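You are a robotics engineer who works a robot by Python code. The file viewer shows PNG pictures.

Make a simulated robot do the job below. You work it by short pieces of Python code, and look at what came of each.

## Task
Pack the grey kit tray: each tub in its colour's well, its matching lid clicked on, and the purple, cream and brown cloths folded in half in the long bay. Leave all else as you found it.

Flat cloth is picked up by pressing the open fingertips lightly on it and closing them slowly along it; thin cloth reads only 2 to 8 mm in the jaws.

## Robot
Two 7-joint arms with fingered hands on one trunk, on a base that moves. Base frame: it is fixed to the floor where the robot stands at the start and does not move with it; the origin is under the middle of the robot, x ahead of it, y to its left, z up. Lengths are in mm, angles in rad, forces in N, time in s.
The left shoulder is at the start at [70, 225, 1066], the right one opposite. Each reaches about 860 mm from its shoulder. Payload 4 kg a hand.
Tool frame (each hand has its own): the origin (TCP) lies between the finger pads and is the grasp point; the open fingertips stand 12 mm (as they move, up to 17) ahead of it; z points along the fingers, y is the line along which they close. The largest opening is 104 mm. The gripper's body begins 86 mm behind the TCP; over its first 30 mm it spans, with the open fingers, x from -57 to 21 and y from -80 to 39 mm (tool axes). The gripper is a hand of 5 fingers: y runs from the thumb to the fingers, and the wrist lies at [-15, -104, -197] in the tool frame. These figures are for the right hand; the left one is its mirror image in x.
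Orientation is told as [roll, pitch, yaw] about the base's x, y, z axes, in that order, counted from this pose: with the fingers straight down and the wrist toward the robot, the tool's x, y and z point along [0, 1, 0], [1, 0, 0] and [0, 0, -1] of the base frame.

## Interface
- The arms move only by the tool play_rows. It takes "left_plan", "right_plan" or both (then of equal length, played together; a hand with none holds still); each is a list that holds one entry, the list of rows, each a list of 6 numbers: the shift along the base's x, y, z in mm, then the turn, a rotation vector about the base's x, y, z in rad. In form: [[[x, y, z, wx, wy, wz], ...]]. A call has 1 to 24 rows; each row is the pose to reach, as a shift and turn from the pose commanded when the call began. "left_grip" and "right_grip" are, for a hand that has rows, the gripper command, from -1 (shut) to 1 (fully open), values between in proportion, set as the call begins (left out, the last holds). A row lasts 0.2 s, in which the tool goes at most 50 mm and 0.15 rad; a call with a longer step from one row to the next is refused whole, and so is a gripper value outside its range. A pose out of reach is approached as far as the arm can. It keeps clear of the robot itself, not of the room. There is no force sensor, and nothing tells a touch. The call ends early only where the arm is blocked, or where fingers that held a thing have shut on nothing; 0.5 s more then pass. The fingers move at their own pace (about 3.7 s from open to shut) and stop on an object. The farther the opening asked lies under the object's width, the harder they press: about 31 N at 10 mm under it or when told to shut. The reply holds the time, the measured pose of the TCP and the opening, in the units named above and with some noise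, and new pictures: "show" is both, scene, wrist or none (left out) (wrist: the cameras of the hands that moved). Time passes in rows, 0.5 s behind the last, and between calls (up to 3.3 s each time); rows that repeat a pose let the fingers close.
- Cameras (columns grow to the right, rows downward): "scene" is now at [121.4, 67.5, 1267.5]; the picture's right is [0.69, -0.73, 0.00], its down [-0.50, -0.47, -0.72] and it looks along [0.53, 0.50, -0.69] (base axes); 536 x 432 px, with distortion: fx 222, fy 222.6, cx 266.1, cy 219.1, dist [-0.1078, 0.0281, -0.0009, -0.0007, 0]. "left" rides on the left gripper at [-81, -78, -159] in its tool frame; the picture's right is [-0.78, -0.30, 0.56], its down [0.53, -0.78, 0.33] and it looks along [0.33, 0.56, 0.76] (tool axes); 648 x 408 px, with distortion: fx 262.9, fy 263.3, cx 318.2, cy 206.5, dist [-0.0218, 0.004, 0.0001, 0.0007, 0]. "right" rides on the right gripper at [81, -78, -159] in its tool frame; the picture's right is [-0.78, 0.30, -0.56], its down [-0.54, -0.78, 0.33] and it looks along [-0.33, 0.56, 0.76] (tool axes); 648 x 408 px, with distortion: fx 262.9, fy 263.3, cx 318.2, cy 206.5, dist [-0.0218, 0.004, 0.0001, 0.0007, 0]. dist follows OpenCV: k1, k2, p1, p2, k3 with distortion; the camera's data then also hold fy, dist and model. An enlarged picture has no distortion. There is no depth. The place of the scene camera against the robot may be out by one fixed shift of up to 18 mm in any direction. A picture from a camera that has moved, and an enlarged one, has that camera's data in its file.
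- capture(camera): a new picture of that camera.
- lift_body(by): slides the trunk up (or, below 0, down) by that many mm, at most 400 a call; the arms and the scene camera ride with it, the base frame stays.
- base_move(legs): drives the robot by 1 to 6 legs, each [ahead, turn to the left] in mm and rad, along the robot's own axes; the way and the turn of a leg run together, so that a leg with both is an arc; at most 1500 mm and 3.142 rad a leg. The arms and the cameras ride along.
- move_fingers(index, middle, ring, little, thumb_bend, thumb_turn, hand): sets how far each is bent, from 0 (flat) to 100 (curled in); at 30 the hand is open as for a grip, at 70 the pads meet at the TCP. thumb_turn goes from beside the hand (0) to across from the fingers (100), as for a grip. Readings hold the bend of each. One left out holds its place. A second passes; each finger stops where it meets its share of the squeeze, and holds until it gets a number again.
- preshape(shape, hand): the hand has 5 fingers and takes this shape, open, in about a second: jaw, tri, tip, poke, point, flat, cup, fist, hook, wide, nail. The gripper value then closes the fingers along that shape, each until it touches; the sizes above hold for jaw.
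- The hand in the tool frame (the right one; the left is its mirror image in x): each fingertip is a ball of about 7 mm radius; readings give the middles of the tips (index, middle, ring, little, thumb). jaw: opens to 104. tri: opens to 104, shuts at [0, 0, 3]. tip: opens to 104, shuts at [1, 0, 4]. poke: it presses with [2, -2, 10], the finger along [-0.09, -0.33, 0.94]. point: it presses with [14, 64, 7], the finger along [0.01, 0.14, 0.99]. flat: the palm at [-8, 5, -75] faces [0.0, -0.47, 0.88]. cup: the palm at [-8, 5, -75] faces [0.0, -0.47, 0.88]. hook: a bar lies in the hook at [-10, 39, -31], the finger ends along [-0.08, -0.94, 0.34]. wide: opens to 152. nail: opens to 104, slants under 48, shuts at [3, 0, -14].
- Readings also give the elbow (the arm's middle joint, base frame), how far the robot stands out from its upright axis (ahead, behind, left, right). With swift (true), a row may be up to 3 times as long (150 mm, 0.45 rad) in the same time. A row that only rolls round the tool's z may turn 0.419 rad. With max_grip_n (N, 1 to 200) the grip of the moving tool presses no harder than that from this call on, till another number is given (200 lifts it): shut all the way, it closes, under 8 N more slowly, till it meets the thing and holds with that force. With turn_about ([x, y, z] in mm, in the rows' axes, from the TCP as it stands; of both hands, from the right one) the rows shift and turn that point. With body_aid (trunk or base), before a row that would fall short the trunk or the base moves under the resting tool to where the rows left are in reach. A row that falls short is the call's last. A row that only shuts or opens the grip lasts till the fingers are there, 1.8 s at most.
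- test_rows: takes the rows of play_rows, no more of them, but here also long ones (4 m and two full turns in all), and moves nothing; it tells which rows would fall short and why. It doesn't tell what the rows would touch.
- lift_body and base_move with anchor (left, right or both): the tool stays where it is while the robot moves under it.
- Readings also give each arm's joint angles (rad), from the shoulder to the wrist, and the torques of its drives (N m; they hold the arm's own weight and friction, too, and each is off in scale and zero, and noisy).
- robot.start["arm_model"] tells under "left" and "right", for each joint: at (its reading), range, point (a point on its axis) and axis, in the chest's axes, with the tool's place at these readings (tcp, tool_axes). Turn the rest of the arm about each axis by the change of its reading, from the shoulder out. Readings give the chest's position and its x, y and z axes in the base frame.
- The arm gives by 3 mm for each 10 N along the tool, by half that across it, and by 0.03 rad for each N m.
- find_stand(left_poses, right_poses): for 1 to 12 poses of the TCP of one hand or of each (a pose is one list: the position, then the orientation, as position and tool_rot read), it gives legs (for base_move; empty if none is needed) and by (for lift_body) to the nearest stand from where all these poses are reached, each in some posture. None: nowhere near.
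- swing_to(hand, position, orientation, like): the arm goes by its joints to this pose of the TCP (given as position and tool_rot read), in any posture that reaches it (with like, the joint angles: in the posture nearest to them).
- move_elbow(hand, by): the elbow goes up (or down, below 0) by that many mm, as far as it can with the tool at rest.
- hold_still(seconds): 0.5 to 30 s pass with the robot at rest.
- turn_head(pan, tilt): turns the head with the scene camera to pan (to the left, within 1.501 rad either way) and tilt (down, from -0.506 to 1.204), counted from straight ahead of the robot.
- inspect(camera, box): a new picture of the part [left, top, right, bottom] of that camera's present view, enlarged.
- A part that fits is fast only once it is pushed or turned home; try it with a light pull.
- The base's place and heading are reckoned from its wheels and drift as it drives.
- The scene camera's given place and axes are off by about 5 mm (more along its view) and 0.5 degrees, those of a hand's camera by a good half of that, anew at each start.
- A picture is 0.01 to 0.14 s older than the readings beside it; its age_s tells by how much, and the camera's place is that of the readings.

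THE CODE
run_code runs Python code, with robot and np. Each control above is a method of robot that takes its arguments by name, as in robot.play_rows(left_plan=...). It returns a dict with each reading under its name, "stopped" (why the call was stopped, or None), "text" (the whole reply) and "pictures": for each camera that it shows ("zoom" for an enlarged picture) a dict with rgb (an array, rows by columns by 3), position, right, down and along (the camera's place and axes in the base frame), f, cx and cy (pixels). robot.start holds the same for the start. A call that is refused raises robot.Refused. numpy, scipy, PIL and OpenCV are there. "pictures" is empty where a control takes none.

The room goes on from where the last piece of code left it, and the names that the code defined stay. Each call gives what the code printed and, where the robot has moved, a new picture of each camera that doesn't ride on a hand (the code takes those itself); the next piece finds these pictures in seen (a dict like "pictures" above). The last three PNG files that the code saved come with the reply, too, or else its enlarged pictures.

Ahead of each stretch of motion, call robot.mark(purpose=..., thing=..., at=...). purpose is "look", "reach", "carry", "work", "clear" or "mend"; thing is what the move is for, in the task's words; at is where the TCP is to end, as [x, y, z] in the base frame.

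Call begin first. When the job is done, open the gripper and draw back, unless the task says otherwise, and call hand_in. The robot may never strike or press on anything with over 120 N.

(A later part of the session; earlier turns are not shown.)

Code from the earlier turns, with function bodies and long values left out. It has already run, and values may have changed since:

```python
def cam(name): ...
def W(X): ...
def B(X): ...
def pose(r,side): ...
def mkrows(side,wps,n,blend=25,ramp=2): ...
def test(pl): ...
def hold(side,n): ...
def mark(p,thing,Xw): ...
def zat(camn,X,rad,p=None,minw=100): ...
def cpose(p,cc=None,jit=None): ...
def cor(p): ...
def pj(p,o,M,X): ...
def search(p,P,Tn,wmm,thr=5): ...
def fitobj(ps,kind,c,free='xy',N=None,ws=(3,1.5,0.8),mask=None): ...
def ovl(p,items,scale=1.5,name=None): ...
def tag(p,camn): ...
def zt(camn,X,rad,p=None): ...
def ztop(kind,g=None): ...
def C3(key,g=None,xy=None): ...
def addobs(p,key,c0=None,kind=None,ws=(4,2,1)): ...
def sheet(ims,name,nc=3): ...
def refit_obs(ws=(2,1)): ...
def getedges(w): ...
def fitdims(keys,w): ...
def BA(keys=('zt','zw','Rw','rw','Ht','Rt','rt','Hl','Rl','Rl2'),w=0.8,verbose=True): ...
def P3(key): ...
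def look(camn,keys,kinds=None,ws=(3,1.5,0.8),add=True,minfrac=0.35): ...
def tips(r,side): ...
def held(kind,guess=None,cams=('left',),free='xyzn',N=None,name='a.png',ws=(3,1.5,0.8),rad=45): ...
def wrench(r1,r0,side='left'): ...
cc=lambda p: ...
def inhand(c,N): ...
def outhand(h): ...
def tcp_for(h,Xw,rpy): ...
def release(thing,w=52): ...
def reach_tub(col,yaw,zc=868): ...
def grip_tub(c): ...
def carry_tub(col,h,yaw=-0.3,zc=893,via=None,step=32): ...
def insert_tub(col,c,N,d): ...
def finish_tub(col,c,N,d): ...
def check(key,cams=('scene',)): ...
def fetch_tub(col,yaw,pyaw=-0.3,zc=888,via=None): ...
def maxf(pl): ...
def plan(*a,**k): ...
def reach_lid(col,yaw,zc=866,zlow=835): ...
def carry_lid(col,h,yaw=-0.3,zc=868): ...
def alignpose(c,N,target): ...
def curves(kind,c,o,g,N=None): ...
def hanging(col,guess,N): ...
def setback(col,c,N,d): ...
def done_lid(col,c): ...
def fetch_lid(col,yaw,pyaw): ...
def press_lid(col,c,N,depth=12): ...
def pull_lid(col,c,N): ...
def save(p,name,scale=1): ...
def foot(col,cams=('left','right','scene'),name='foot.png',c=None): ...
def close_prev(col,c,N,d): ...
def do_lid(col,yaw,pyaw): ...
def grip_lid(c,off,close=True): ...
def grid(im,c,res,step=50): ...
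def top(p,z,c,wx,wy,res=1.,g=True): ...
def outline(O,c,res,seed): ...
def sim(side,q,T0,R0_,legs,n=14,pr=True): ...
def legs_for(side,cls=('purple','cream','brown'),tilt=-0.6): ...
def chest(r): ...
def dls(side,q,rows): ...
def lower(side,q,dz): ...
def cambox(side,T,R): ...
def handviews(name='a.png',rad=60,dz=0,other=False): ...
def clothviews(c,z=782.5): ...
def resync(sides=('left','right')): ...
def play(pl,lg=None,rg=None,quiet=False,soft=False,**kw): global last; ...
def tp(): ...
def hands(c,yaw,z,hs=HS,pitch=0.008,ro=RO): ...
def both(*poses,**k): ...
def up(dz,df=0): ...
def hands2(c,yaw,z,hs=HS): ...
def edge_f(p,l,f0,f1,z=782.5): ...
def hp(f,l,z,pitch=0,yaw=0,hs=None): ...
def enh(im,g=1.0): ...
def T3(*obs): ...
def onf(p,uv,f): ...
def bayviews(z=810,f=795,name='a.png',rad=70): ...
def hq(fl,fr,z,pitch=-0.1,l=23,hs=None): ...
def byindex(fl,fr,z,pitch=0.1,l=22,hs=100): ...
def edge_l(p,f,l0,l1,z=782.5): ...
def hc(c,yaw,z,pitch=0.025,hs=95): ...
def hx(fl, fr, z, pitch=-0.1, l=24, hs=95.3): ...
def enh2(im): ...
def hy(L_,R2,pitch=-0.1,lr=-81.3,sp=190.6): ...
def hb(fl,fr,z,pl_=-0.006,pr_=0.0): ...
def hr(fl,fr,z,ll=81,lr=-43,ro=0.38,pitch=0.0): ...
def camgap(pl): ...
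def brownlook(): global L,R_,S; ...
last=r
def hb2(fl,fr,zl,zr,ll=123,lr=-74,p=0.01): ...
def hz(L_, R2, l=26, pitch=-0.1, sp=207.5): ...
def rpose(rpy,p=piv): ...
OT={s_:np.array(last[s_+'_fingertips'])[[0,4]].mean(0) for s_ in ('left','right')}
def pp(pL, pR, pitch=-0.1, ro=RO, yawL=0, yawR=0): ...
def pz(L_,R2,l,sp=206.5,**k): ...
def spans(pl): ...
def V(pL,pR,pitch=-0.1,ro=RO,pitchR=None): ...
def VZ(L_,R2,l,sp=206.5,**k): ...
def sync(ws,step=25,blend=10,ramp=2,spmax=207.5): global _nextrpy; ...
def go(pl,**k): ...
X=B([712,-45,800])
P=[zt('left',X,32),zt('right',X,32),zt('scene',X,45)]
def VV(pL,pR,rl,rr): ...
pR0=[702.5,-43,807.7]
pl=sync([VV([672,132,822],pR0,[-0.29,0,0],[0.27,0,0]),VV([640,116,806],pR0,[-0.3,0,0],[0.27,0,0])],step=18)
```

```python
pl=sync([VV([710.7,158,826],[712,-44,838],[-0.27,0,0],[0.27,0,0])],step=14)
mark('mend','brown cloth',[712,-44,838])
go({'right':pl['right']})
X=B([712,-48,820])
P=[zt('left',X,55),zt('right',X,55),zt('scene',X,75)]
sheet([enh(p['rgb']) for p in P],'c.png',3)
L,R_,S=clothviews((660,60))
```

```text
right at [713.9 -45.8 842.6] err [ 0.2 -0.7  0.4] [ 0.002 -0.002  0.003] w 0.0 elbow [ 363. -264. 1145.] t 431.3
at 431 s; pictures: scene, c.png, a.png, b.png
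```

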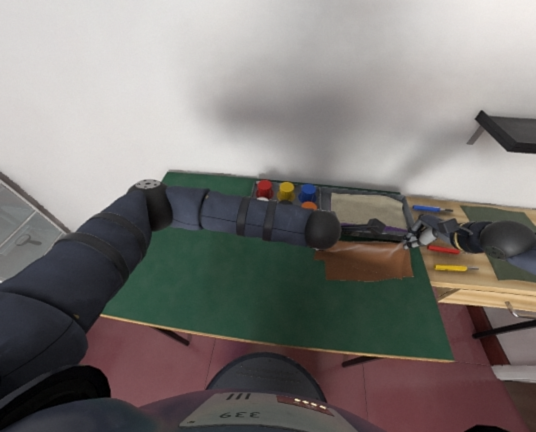

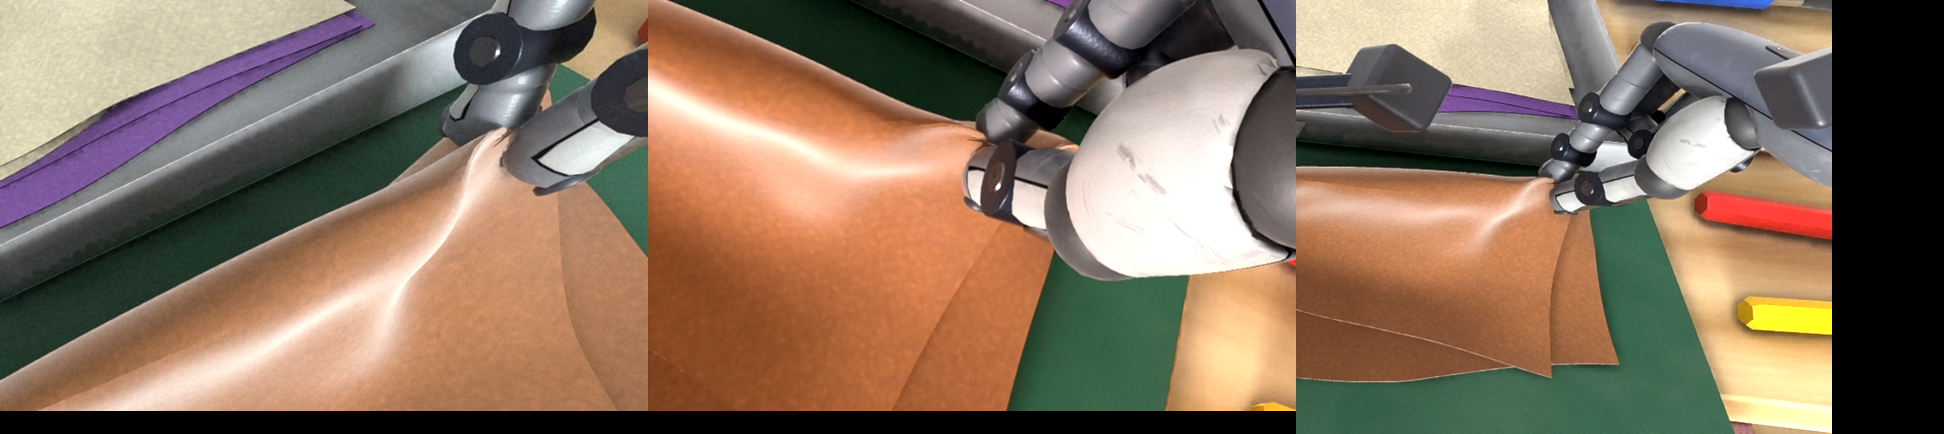

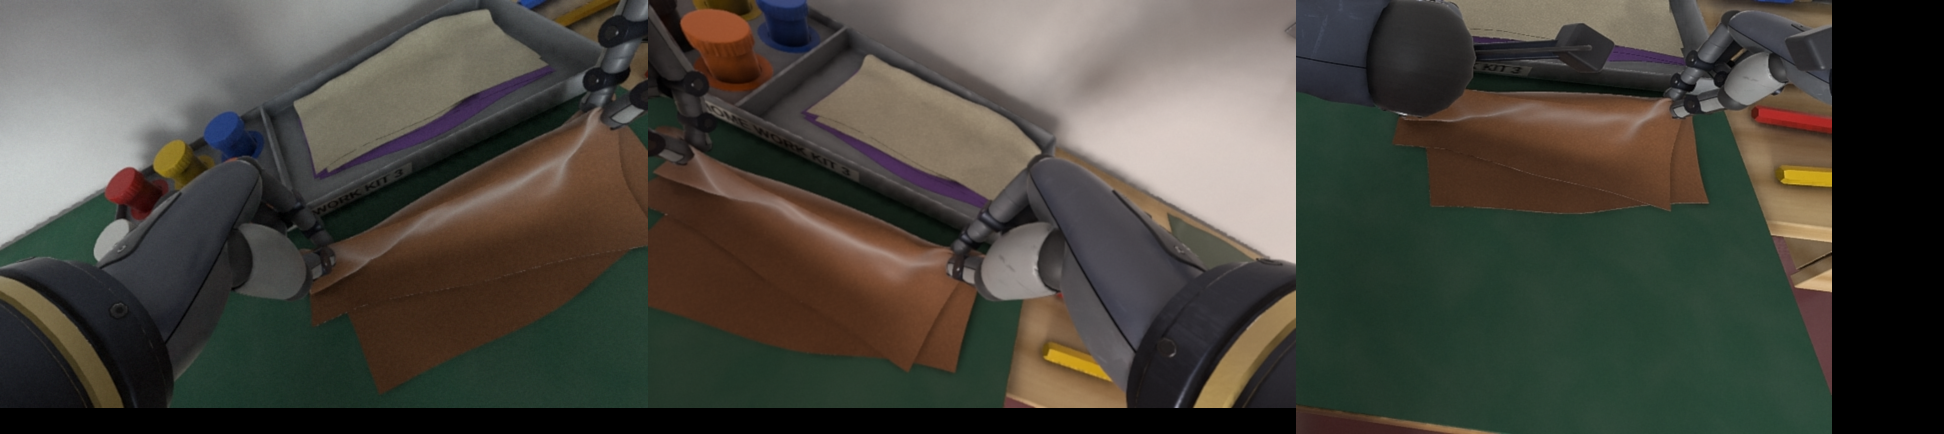

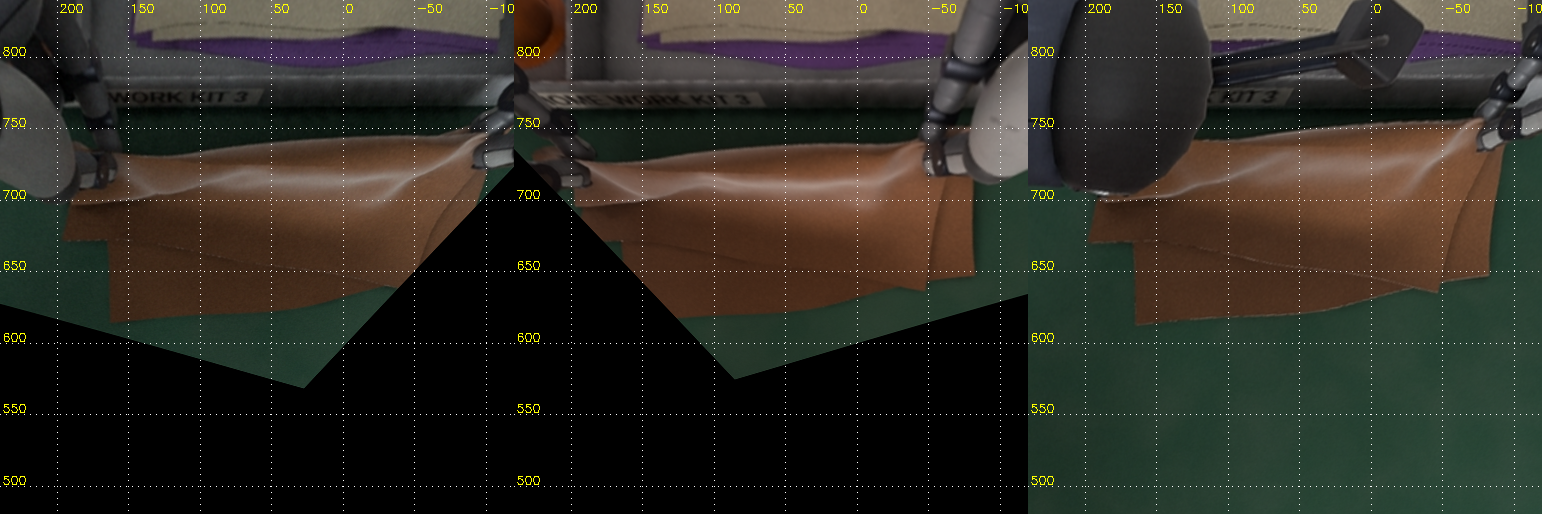

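```python
pR0=[712,-44,838]
pl=sync([VV([668,128,824],pR0,[-0.32,0,0],[0.27,0,0]),VV([638,102,808],pR0,[-0.36,0,0],[0.27,0,0]),VV([636,101,789.5],pR0,[-0.36,0,0],[0.27,0,0])],step=16,blend=6)
print(len(pl['left']),camgap(pl)); print(test(pl)['text'][:60])
```

```text
9 [67. 63. 57. 51. 44. 37. 31. 31. 30.]
every row is in reach
left fingertips at the last pose, as now bent (base frame): [[561.0, 329.0, 790.0], [539.0, 355.0, 843.0], [530.0, 371.0, 843.0], [525.0, 382.0, 843.0], [548.0, 328.0, 790.0]]
right fingertips at the last pose, as now bent (base frame): [[684.0, 224.0, 838.0], [687.0, 197.0, 897.0], [691.0, 180.0, 898.0], [696.0, 168.0, 900.0], [673.0, 217.0, 838.0]]
every row is in reach
left fingertips at the last pose, as n
at 431 s; pictures: scene
```

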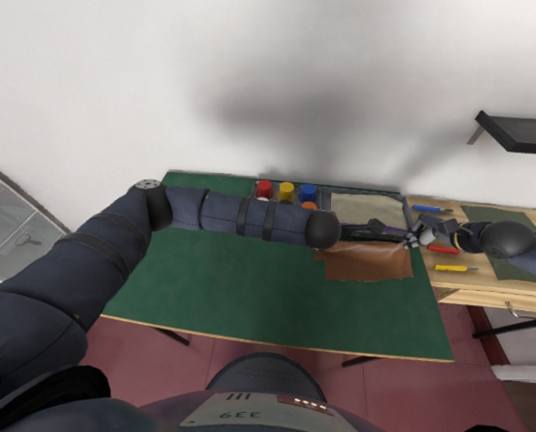

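```python
pl=sync([VV([668,128,824],pR0,[-0.32,0,0],[0.27,0,0]),VV([638,102,808],pR0,[-0.36,0,0],[0.27,0,0]),VV([636,101,790],pR0,[-0.36,0,0],[0.27,0,0])],step=16,blend=6)
mark('mend','brown cloth',[636,101,790])
go({'left':pl['left']}); tp()
L,R_,S=clothviews((660,60))
handviews('c.png',rad=60,other=True)
```

```text
left at [633.1 102.8 793.5] err [-0.3 -0.   2.4] [-0.001 -0.002 -0.002] w 7.6 elbow [579. 493. 995.] t 433.5
  left index/thumb [[642.4, 99.6, 792.6], [629.9, 102.2, 792.9]] [70. 72.]
  right index/thumb [[718.5, -43.0, 838.3], [705.4, -45.7, 839.0]] [68. 70.]
at 433 s; pictures: scene, a.png, b.png, c.png
```

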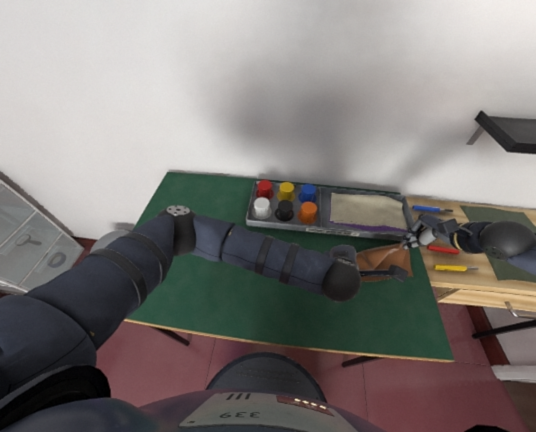

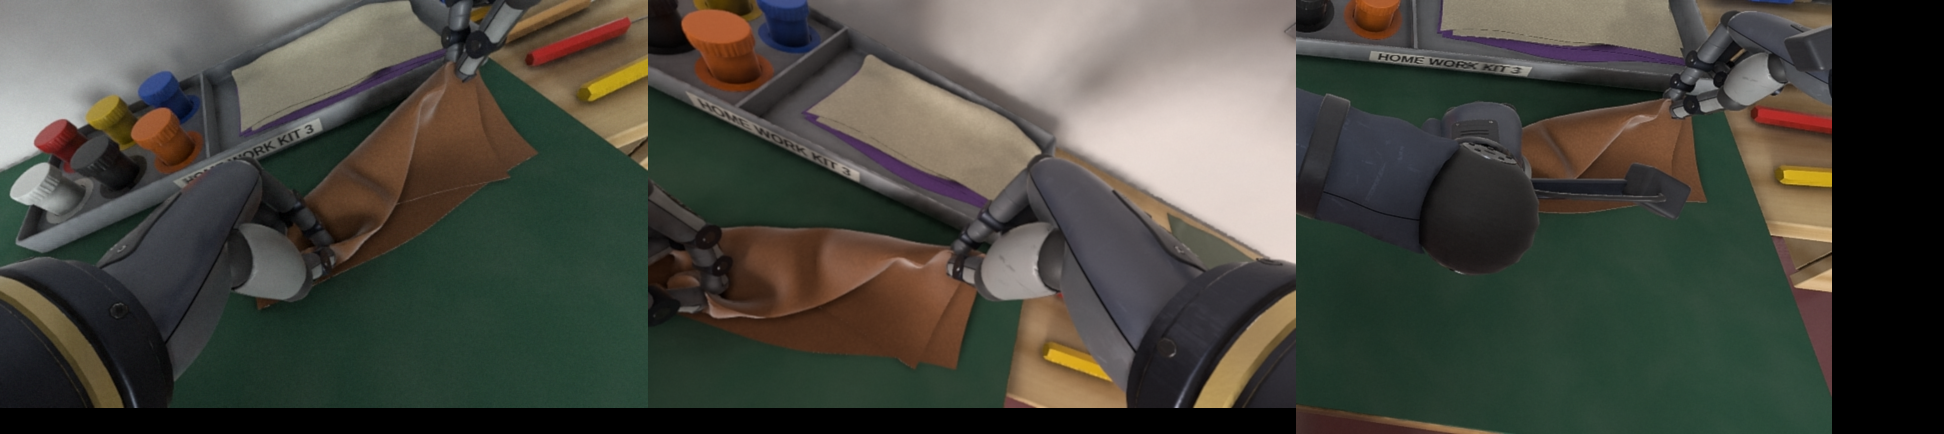

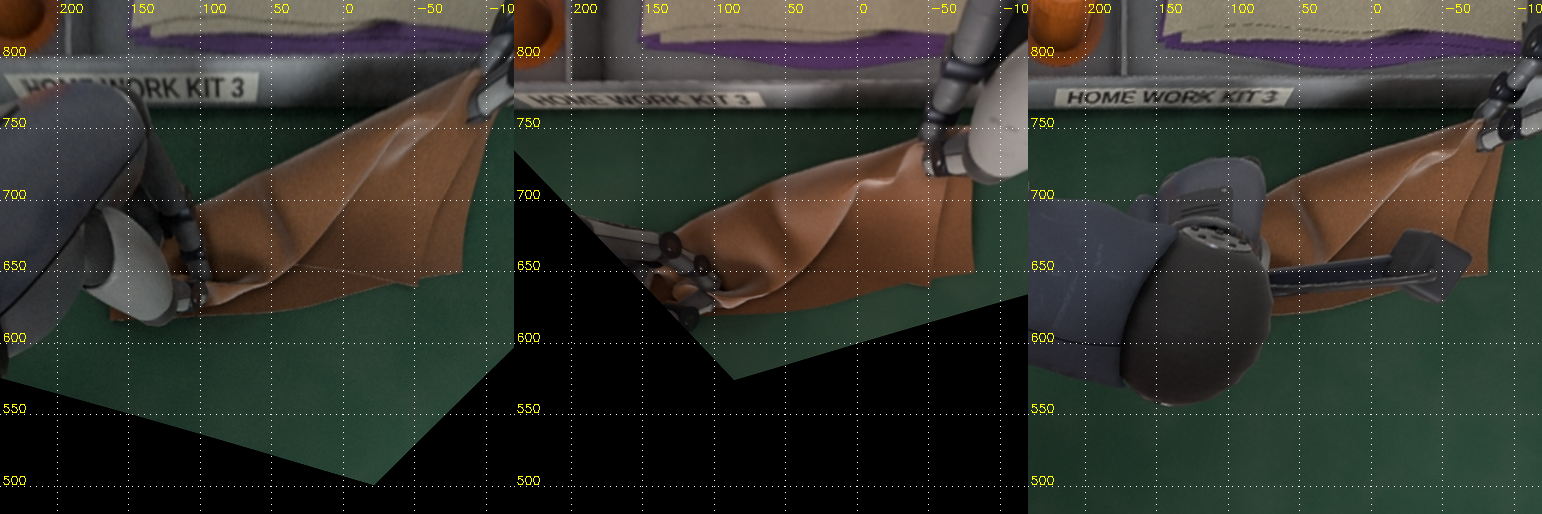

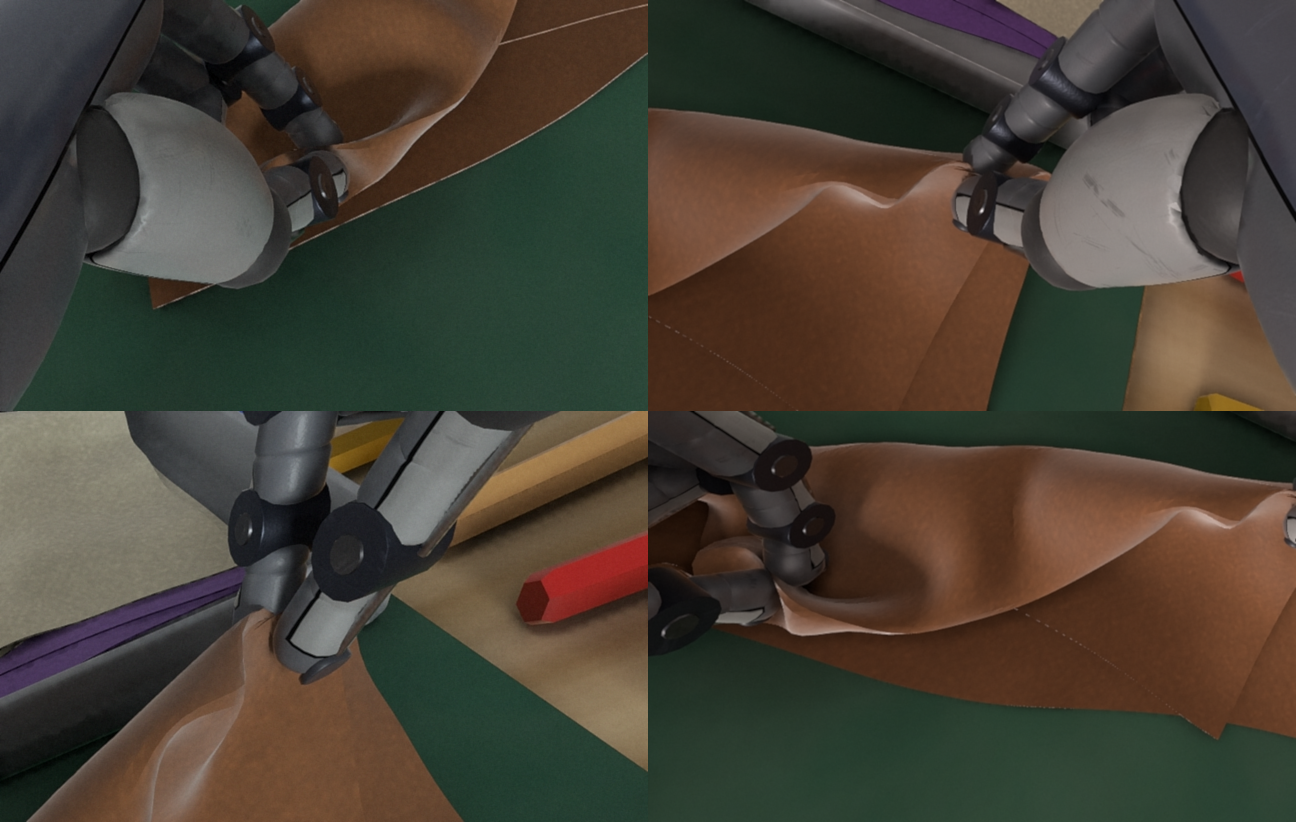

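```python
pL0=[636,101,790]
pl=sync([VV(pL0,[722,-60,849],[-0.36,0,0],[0.27,0,0])],step=8,blend=4)
print(len(pl['right']))
mark('mend','brown cloth',[722,-60,849])
go({'right':pl['right']}); tp()
L,R_,S=clothviews((660,60))
X=B([720,-60,830])
P=[zt('left',X,55),zt('right',X,55),zt('scene',X,75)]
sheet([enh(p['rgb']) for p in P],'c.png',3)
```

```text
5
right at [723.2 -61.1 853.1] err [-0.5  0.  -0.1] [ 0.002 -0.002  0.005] w 0.0 elbow [ 361. -264. 1148.] t 434.9
  left index/thumb [[642.5, 99.5, 792.6], [630.0, 102.1, 792.9]] [70. 72.]
  right index/thumb [[728.1, -58.7, 848.6], [715.0, -61.3, 849.3]] [68. 70.]
at 435 s; pictures: scene, a.png, b.png, c.png
```

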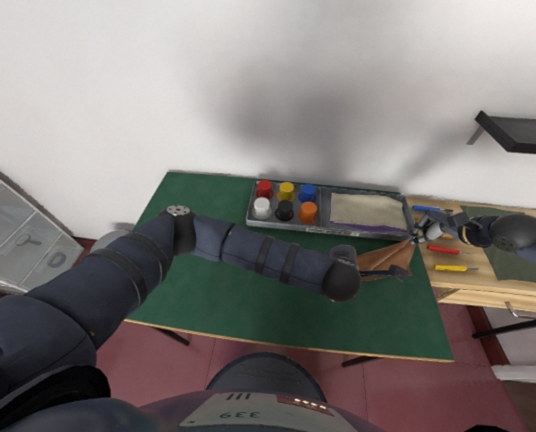

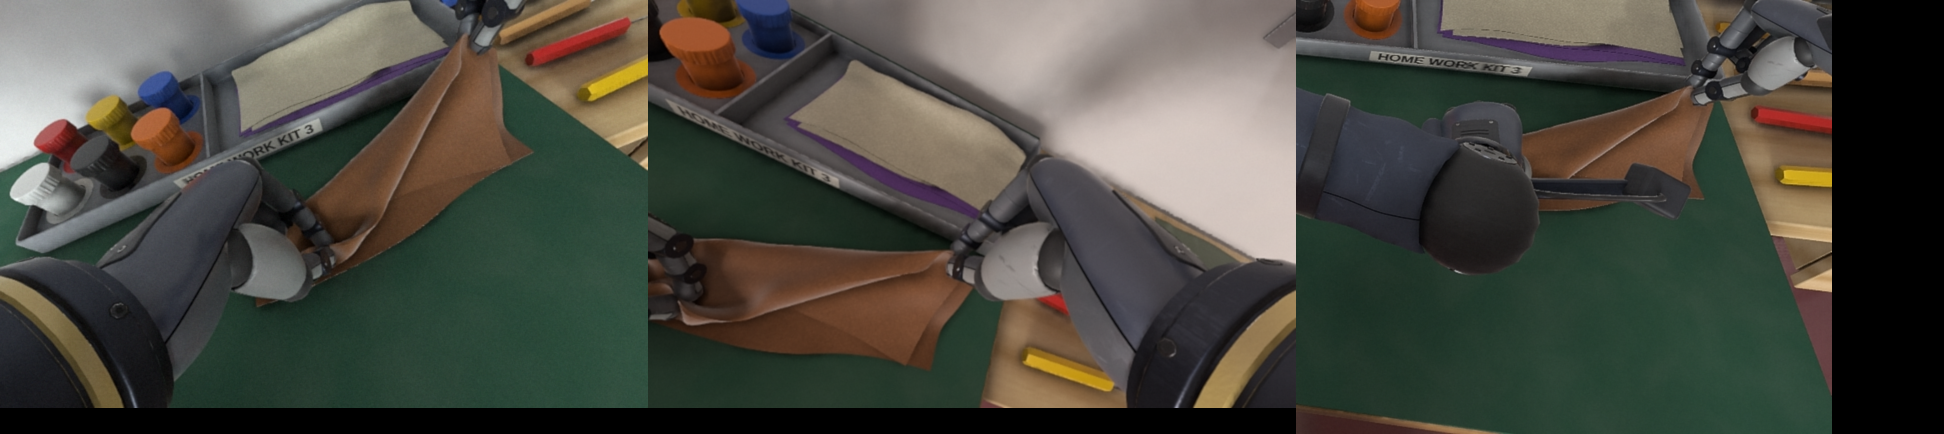

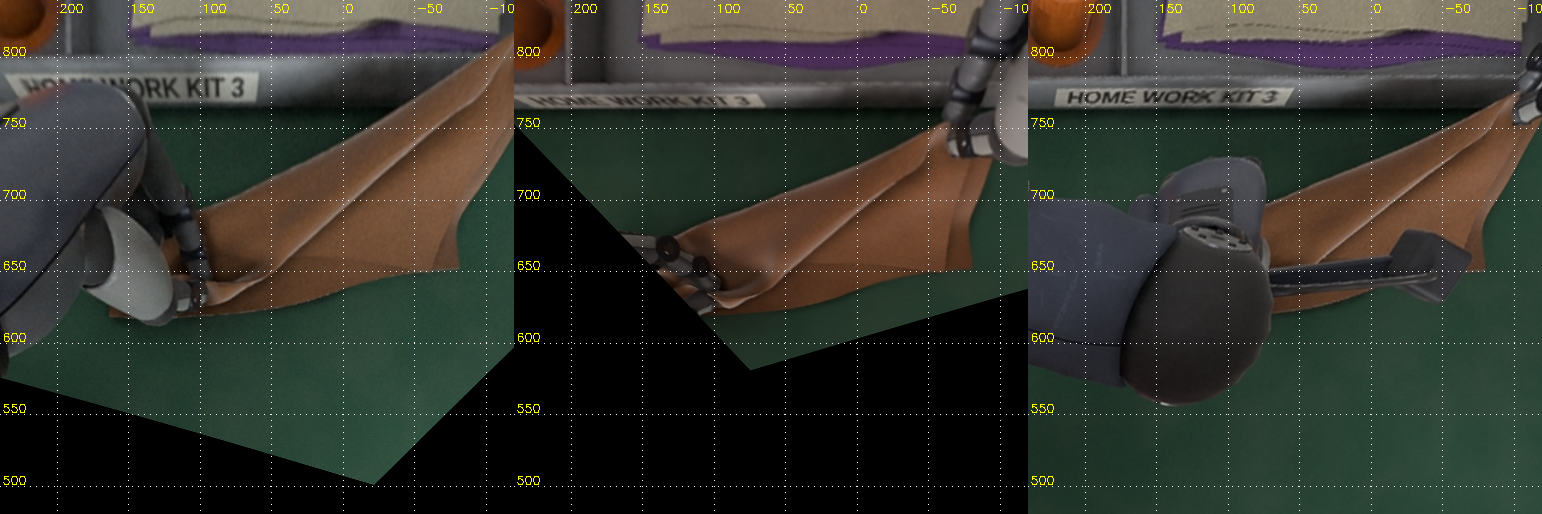

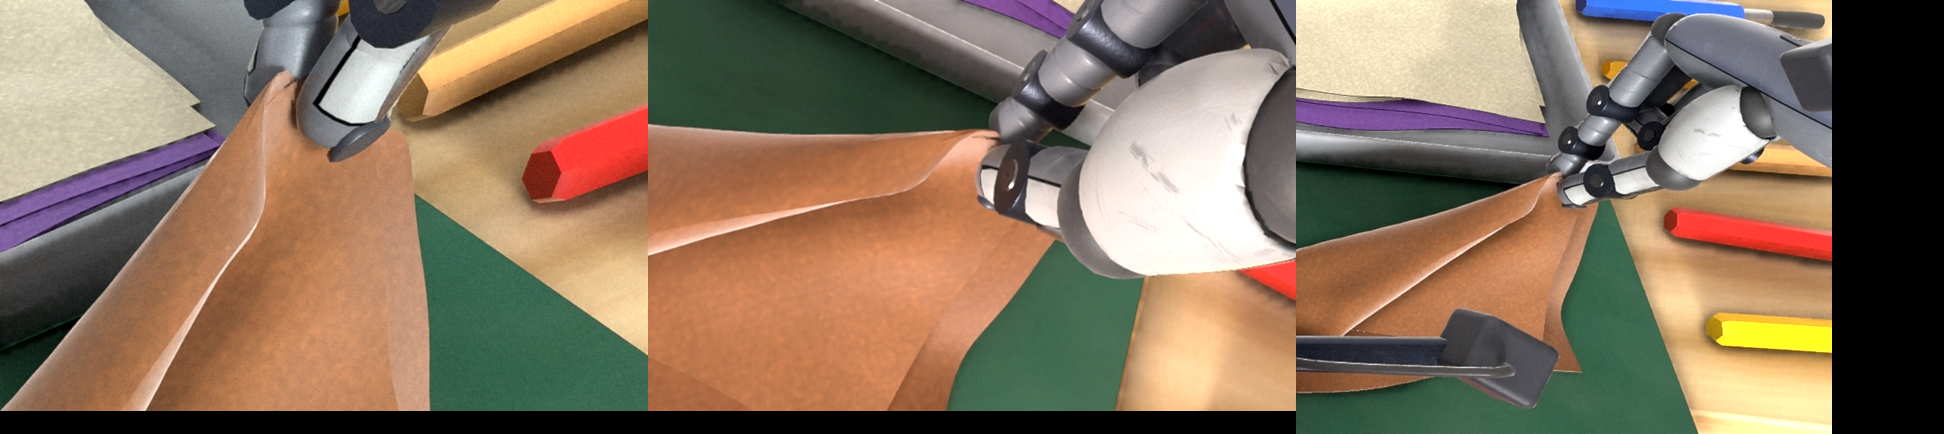

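```python
ws=[VV([646,108,826],[718,-62,856],[-0.33,-0.02,0],[0.26,-0.02,0]),
    VV([690,134,925],[708,-70,918],[-0.24,-0.07,0],[0.22,-0.07,0]),
    VZ((722,987),(722,972),27), VZ((745,987),(745,972),26)]
pl=sync(ws,step=25,blend=12)
print(len(pl['left']),camgap(pl),spans(pl)); r=test(pl)
```

```text
12 [46. 47. 48. 50. 51. 53. 55. 52. 49. 46. 45. 45.] [190. 188. 188. 190. 193. 198. 203. 205. 206. 206. 207. 207.]
every row is in reach
left fingertips at the last pose, as now bent (base frame): [[652.0, 395.0, 988.0], [628.0, 410.0, 1044.0], [619.0, 426.0, 1046.0], [613.0, 437.0, 1049.0], [639.0, 394.0, 987.0]]
right fingertips at the last pose, as now bent (base frame): [[727.0, 206.0, 972.0], [723.0, 180.0, 1032.0], [726.0, 163.0, 1034.0], [731.0, 151.0, 1037.0], [716.0, 199.0, 972.0]]
at 435 s; pictures: scene
```

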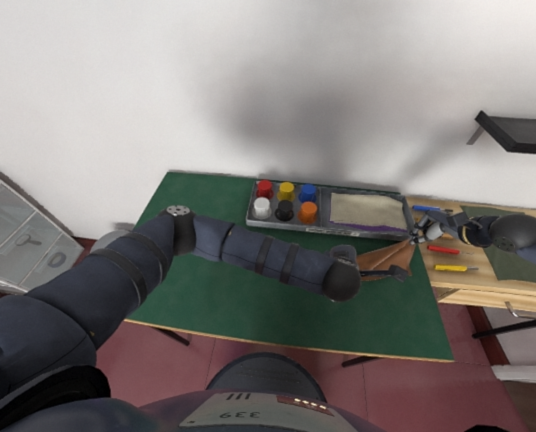

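```python
mark('carry','brown cloth',[745,26,980])
go(pl); tp()
L=tag(cam('left'),'left'); R_=tag(cam('right'),'right'); S=zt('scene',B([745,26,900]),200)
sheet([L['rgb'],R_['rgb'],S['rgb']],'a.png',3)
P=[zt('scene',B([745,130,870]),85),zt('right',B([745,130,870]),85),zt('scene',B([745,-80,870]),85),zt('left',B([745,-80,870]),85)]
sheet([enh(p['rgb']) for p in P],'b.png',2)
handviews('c.png',rad=60,other=True)
```

```text
left at [742.5 130.3 987.9] err [ 0.3 -0.3 -0.2] [-0.002 -0.001 -0.002] w 7.6 elbow [ 617.  493. 1122.] t 437.7
right at [746.3 -77.9 976.3] err [ 0.1 -0.1 -0.1] [0.004 0.    0.005] w 0.0 elbow [ 343. -268. 1157.] t 437.7
  left index/thumb [[751.9, 127.3, 987.4], [739.4, 129.8, 986.9]] [70. 72.]
  right index/thumb [[751.2, -74.8, 972.8], [738.7, -80.0, 970.6]] [68. 70.]
at 439 s; pictures: scene, a.png, b.png, c.png
```

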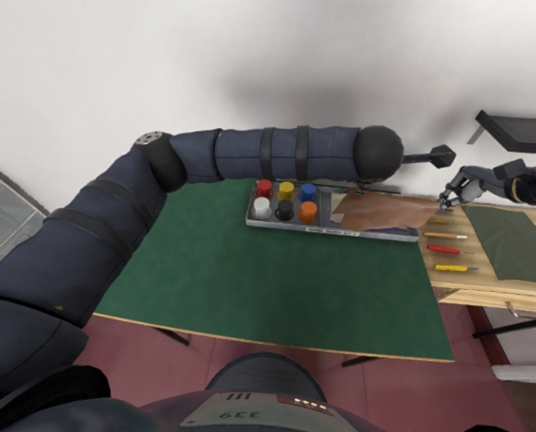

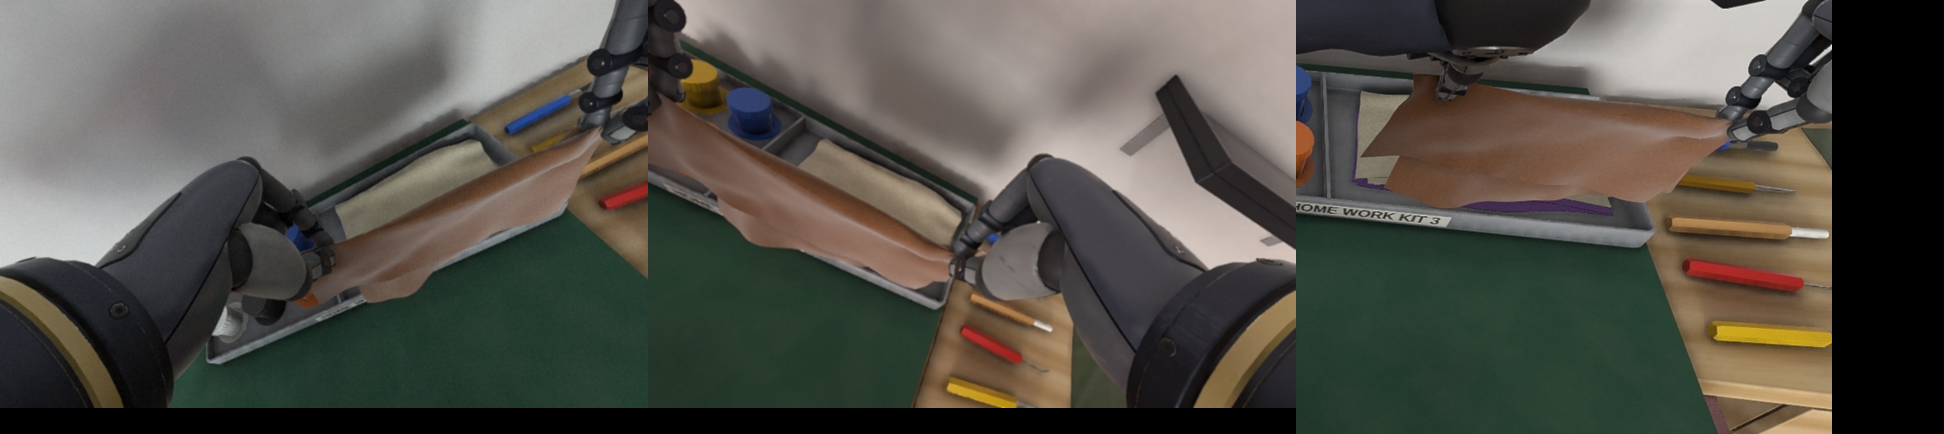

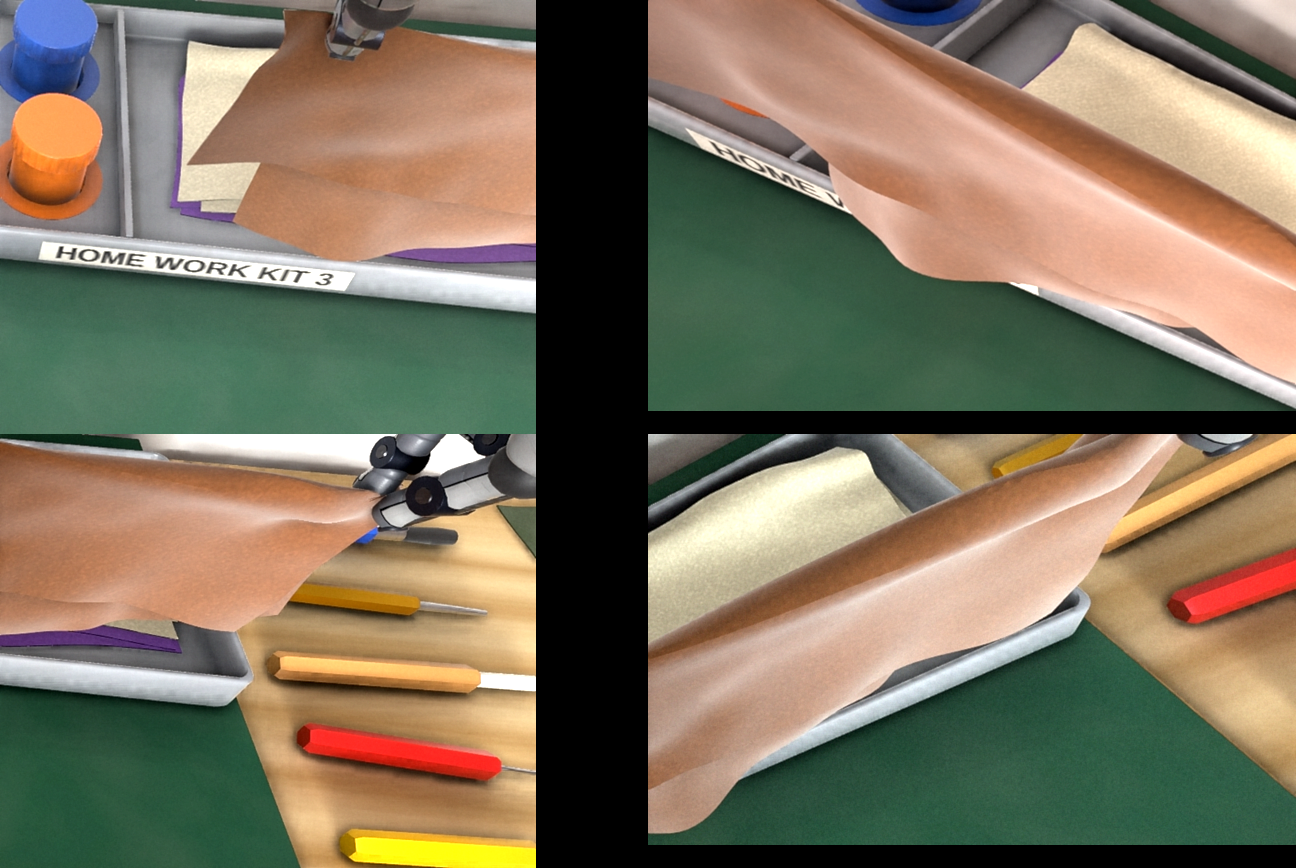

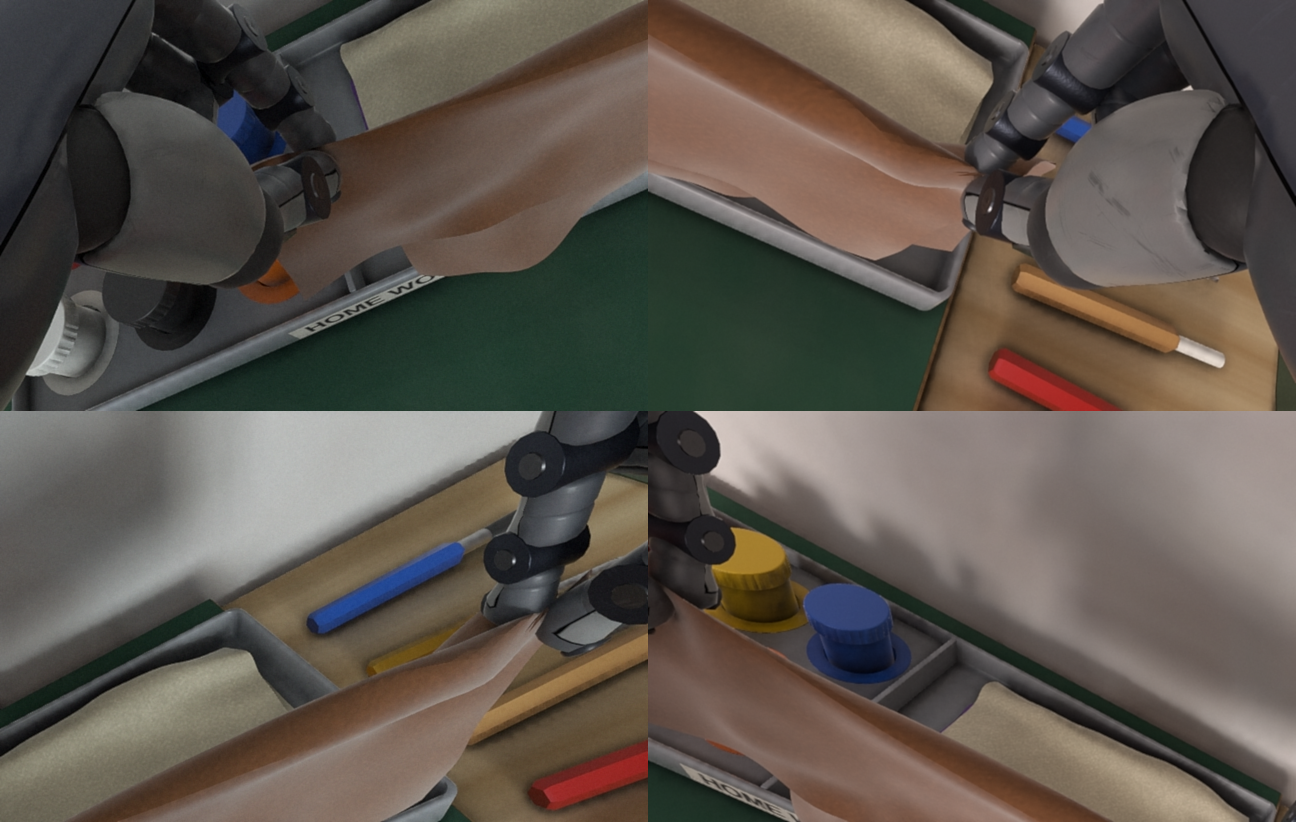

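```python
Q=[zt('scene',B([740,130,870]),60),zt('left',B([735,130,870]),60),zt('scene',B([745,-70,870]),60),zt('right',B([745,-70,870]),60)]
sheet([enh(p['rgb']) for p in Q],'a.png',2)
X=B([750,-82,968])
Q2=[zt('left',X,35),zt('right',X,35),zt('scene',X,45)]
sheet([enh(p['rgb']) for p in Q2],'c.png',3)
```

```text
at 439 s; pictures: a.png, c.png
```

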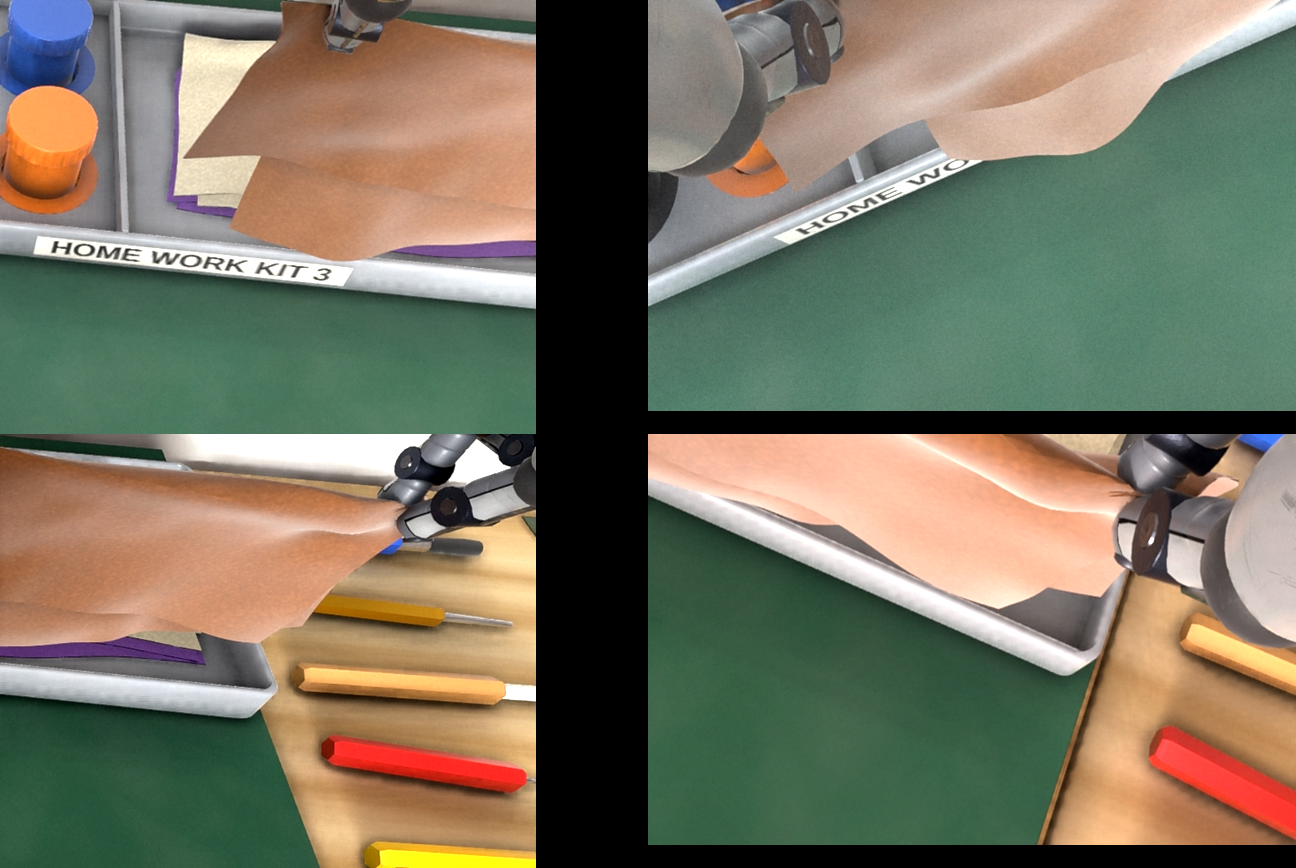

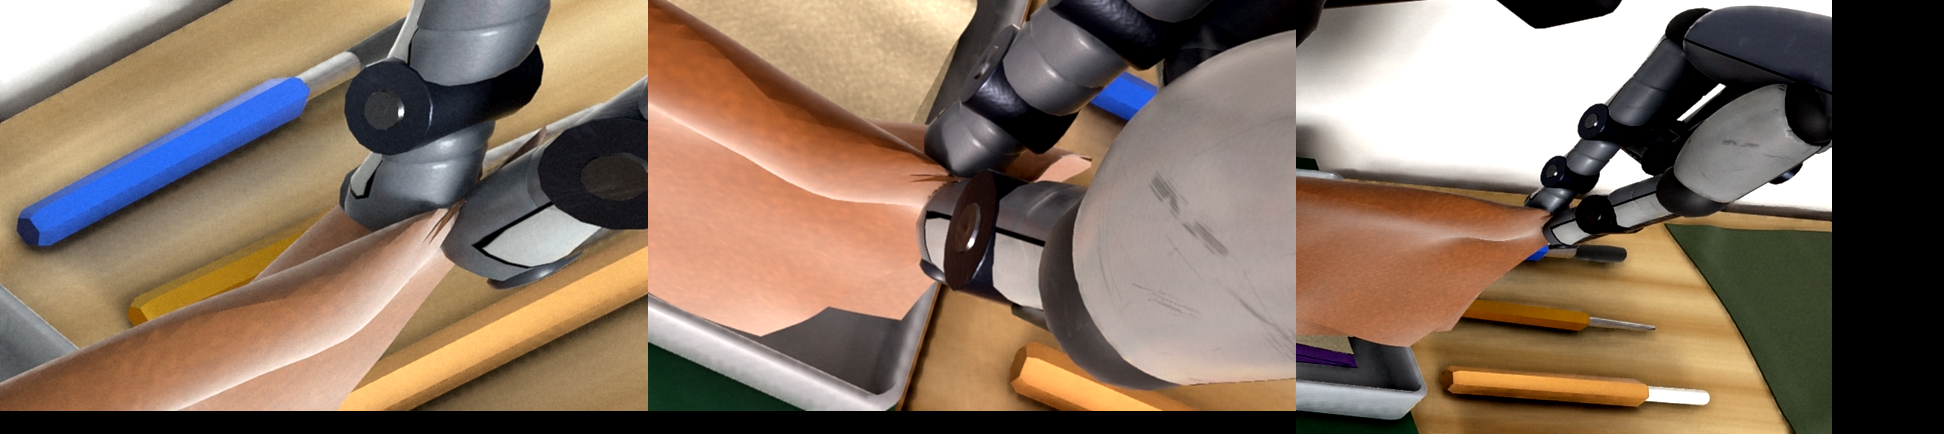

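```python
pL=W(pose(last,'left')[0]+pose(last,'left')[1]@OT['left']); pR=W(pose(last,'right')[0]+pose(last,'right')[1]@OT['right'])
for nm,o,p in (('L near',((Q[0],(183,157)),(Q[1],(147,192))),pL),('L far',((Q[0],(231,226)),(Q[1],(300,157))),pL),
             ('R near',((Q[2],(259,643-434)),(Q[3],(1000-648,608-434))),pR),('R far',((Q[2],(303,626-434)),(Q[3],(1098-648,597-434))),pR)):
    X,res=T3(*o); print(nm,X,res,(X-p).round(1),np.linalg.norm(X-p).round(1))
print(T3((Q2[0],(546,128)),(Q2[1],(1091-648,160))),pR)
```

```text
L near [740.2 172.2 901. ] [0.1, 0.1] [ -5.1  43.5 -85.8] 96.3
L far [751.7 134.8 841.3] [0.3, 0.3] [   6.4    6.1 -145.5] 145.7
R near [747.8 -71.3 870.8] [0.2, 0.2] [   2.7    5.7 -101.1] 101.3
R far [ 765.5 -100.2  866.6] [0.3, 0.3] [  20.4  -23.2 -105.3] 109.8
(array([753.3, -93.3, 977.3]), [3.2, 3.2]) [745.125 -77.046 971.935]
at 439 s; pictures: none, as the robot has not moved
```

```python
ws=[VZ((788,975),(784,938),21,sp=205.5)]
pl=sync(ws,step=14,blend=8)
print(len(pl['left']),camgap(pl),spans(pl))
mark('carry','brown cloth',[786,21,957])
go(pl); tp()
L=tag(cam('left'),'left'); R_=tag(cam('right'),'right'); S=zt('scene',B([785,26,880]),170)
sheet([L['rgb'],R_['rgb'],S['rgb']],'b.png',3)
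Q=[zt('scene',B([785,110,845]),75),zt('left',B([780,110,845]),75),zt('scene',B([785,-60,845]),75),zt('right',B([785,-50,845]),75)]
sheet([enh(p['rgb']) for p in Q],'a.png',2)
```

```text
6 [45. 44. 43. 42. 42. 41.] [206. 206. 206. 206. 205. 206.]
left at [785.  124.2 975.5] err [-0.2  0.5 -0.6] [-0.002 -0.001 -0.002] w 7.6 elbow [ 616.  483. 1116.] t 440.8
right at [785.4 -81.1 942.4] err [ 0.2 -0.3  0. ] [ 0.004 -0.001  0.005] w 0.0 elbow [ 380. -260. 1162.] t 440.8
  left index/thumb [[794.4, 121.1, 975.0], [781.9, 123.6, 974.5]] [70. 72.]
  right index/thumb [[790.2, -78.1, 938.9], [777.7, -83.3, 936.7]] [68. 70.]
at 442 s; pictures: scene, b.png, a.png
```

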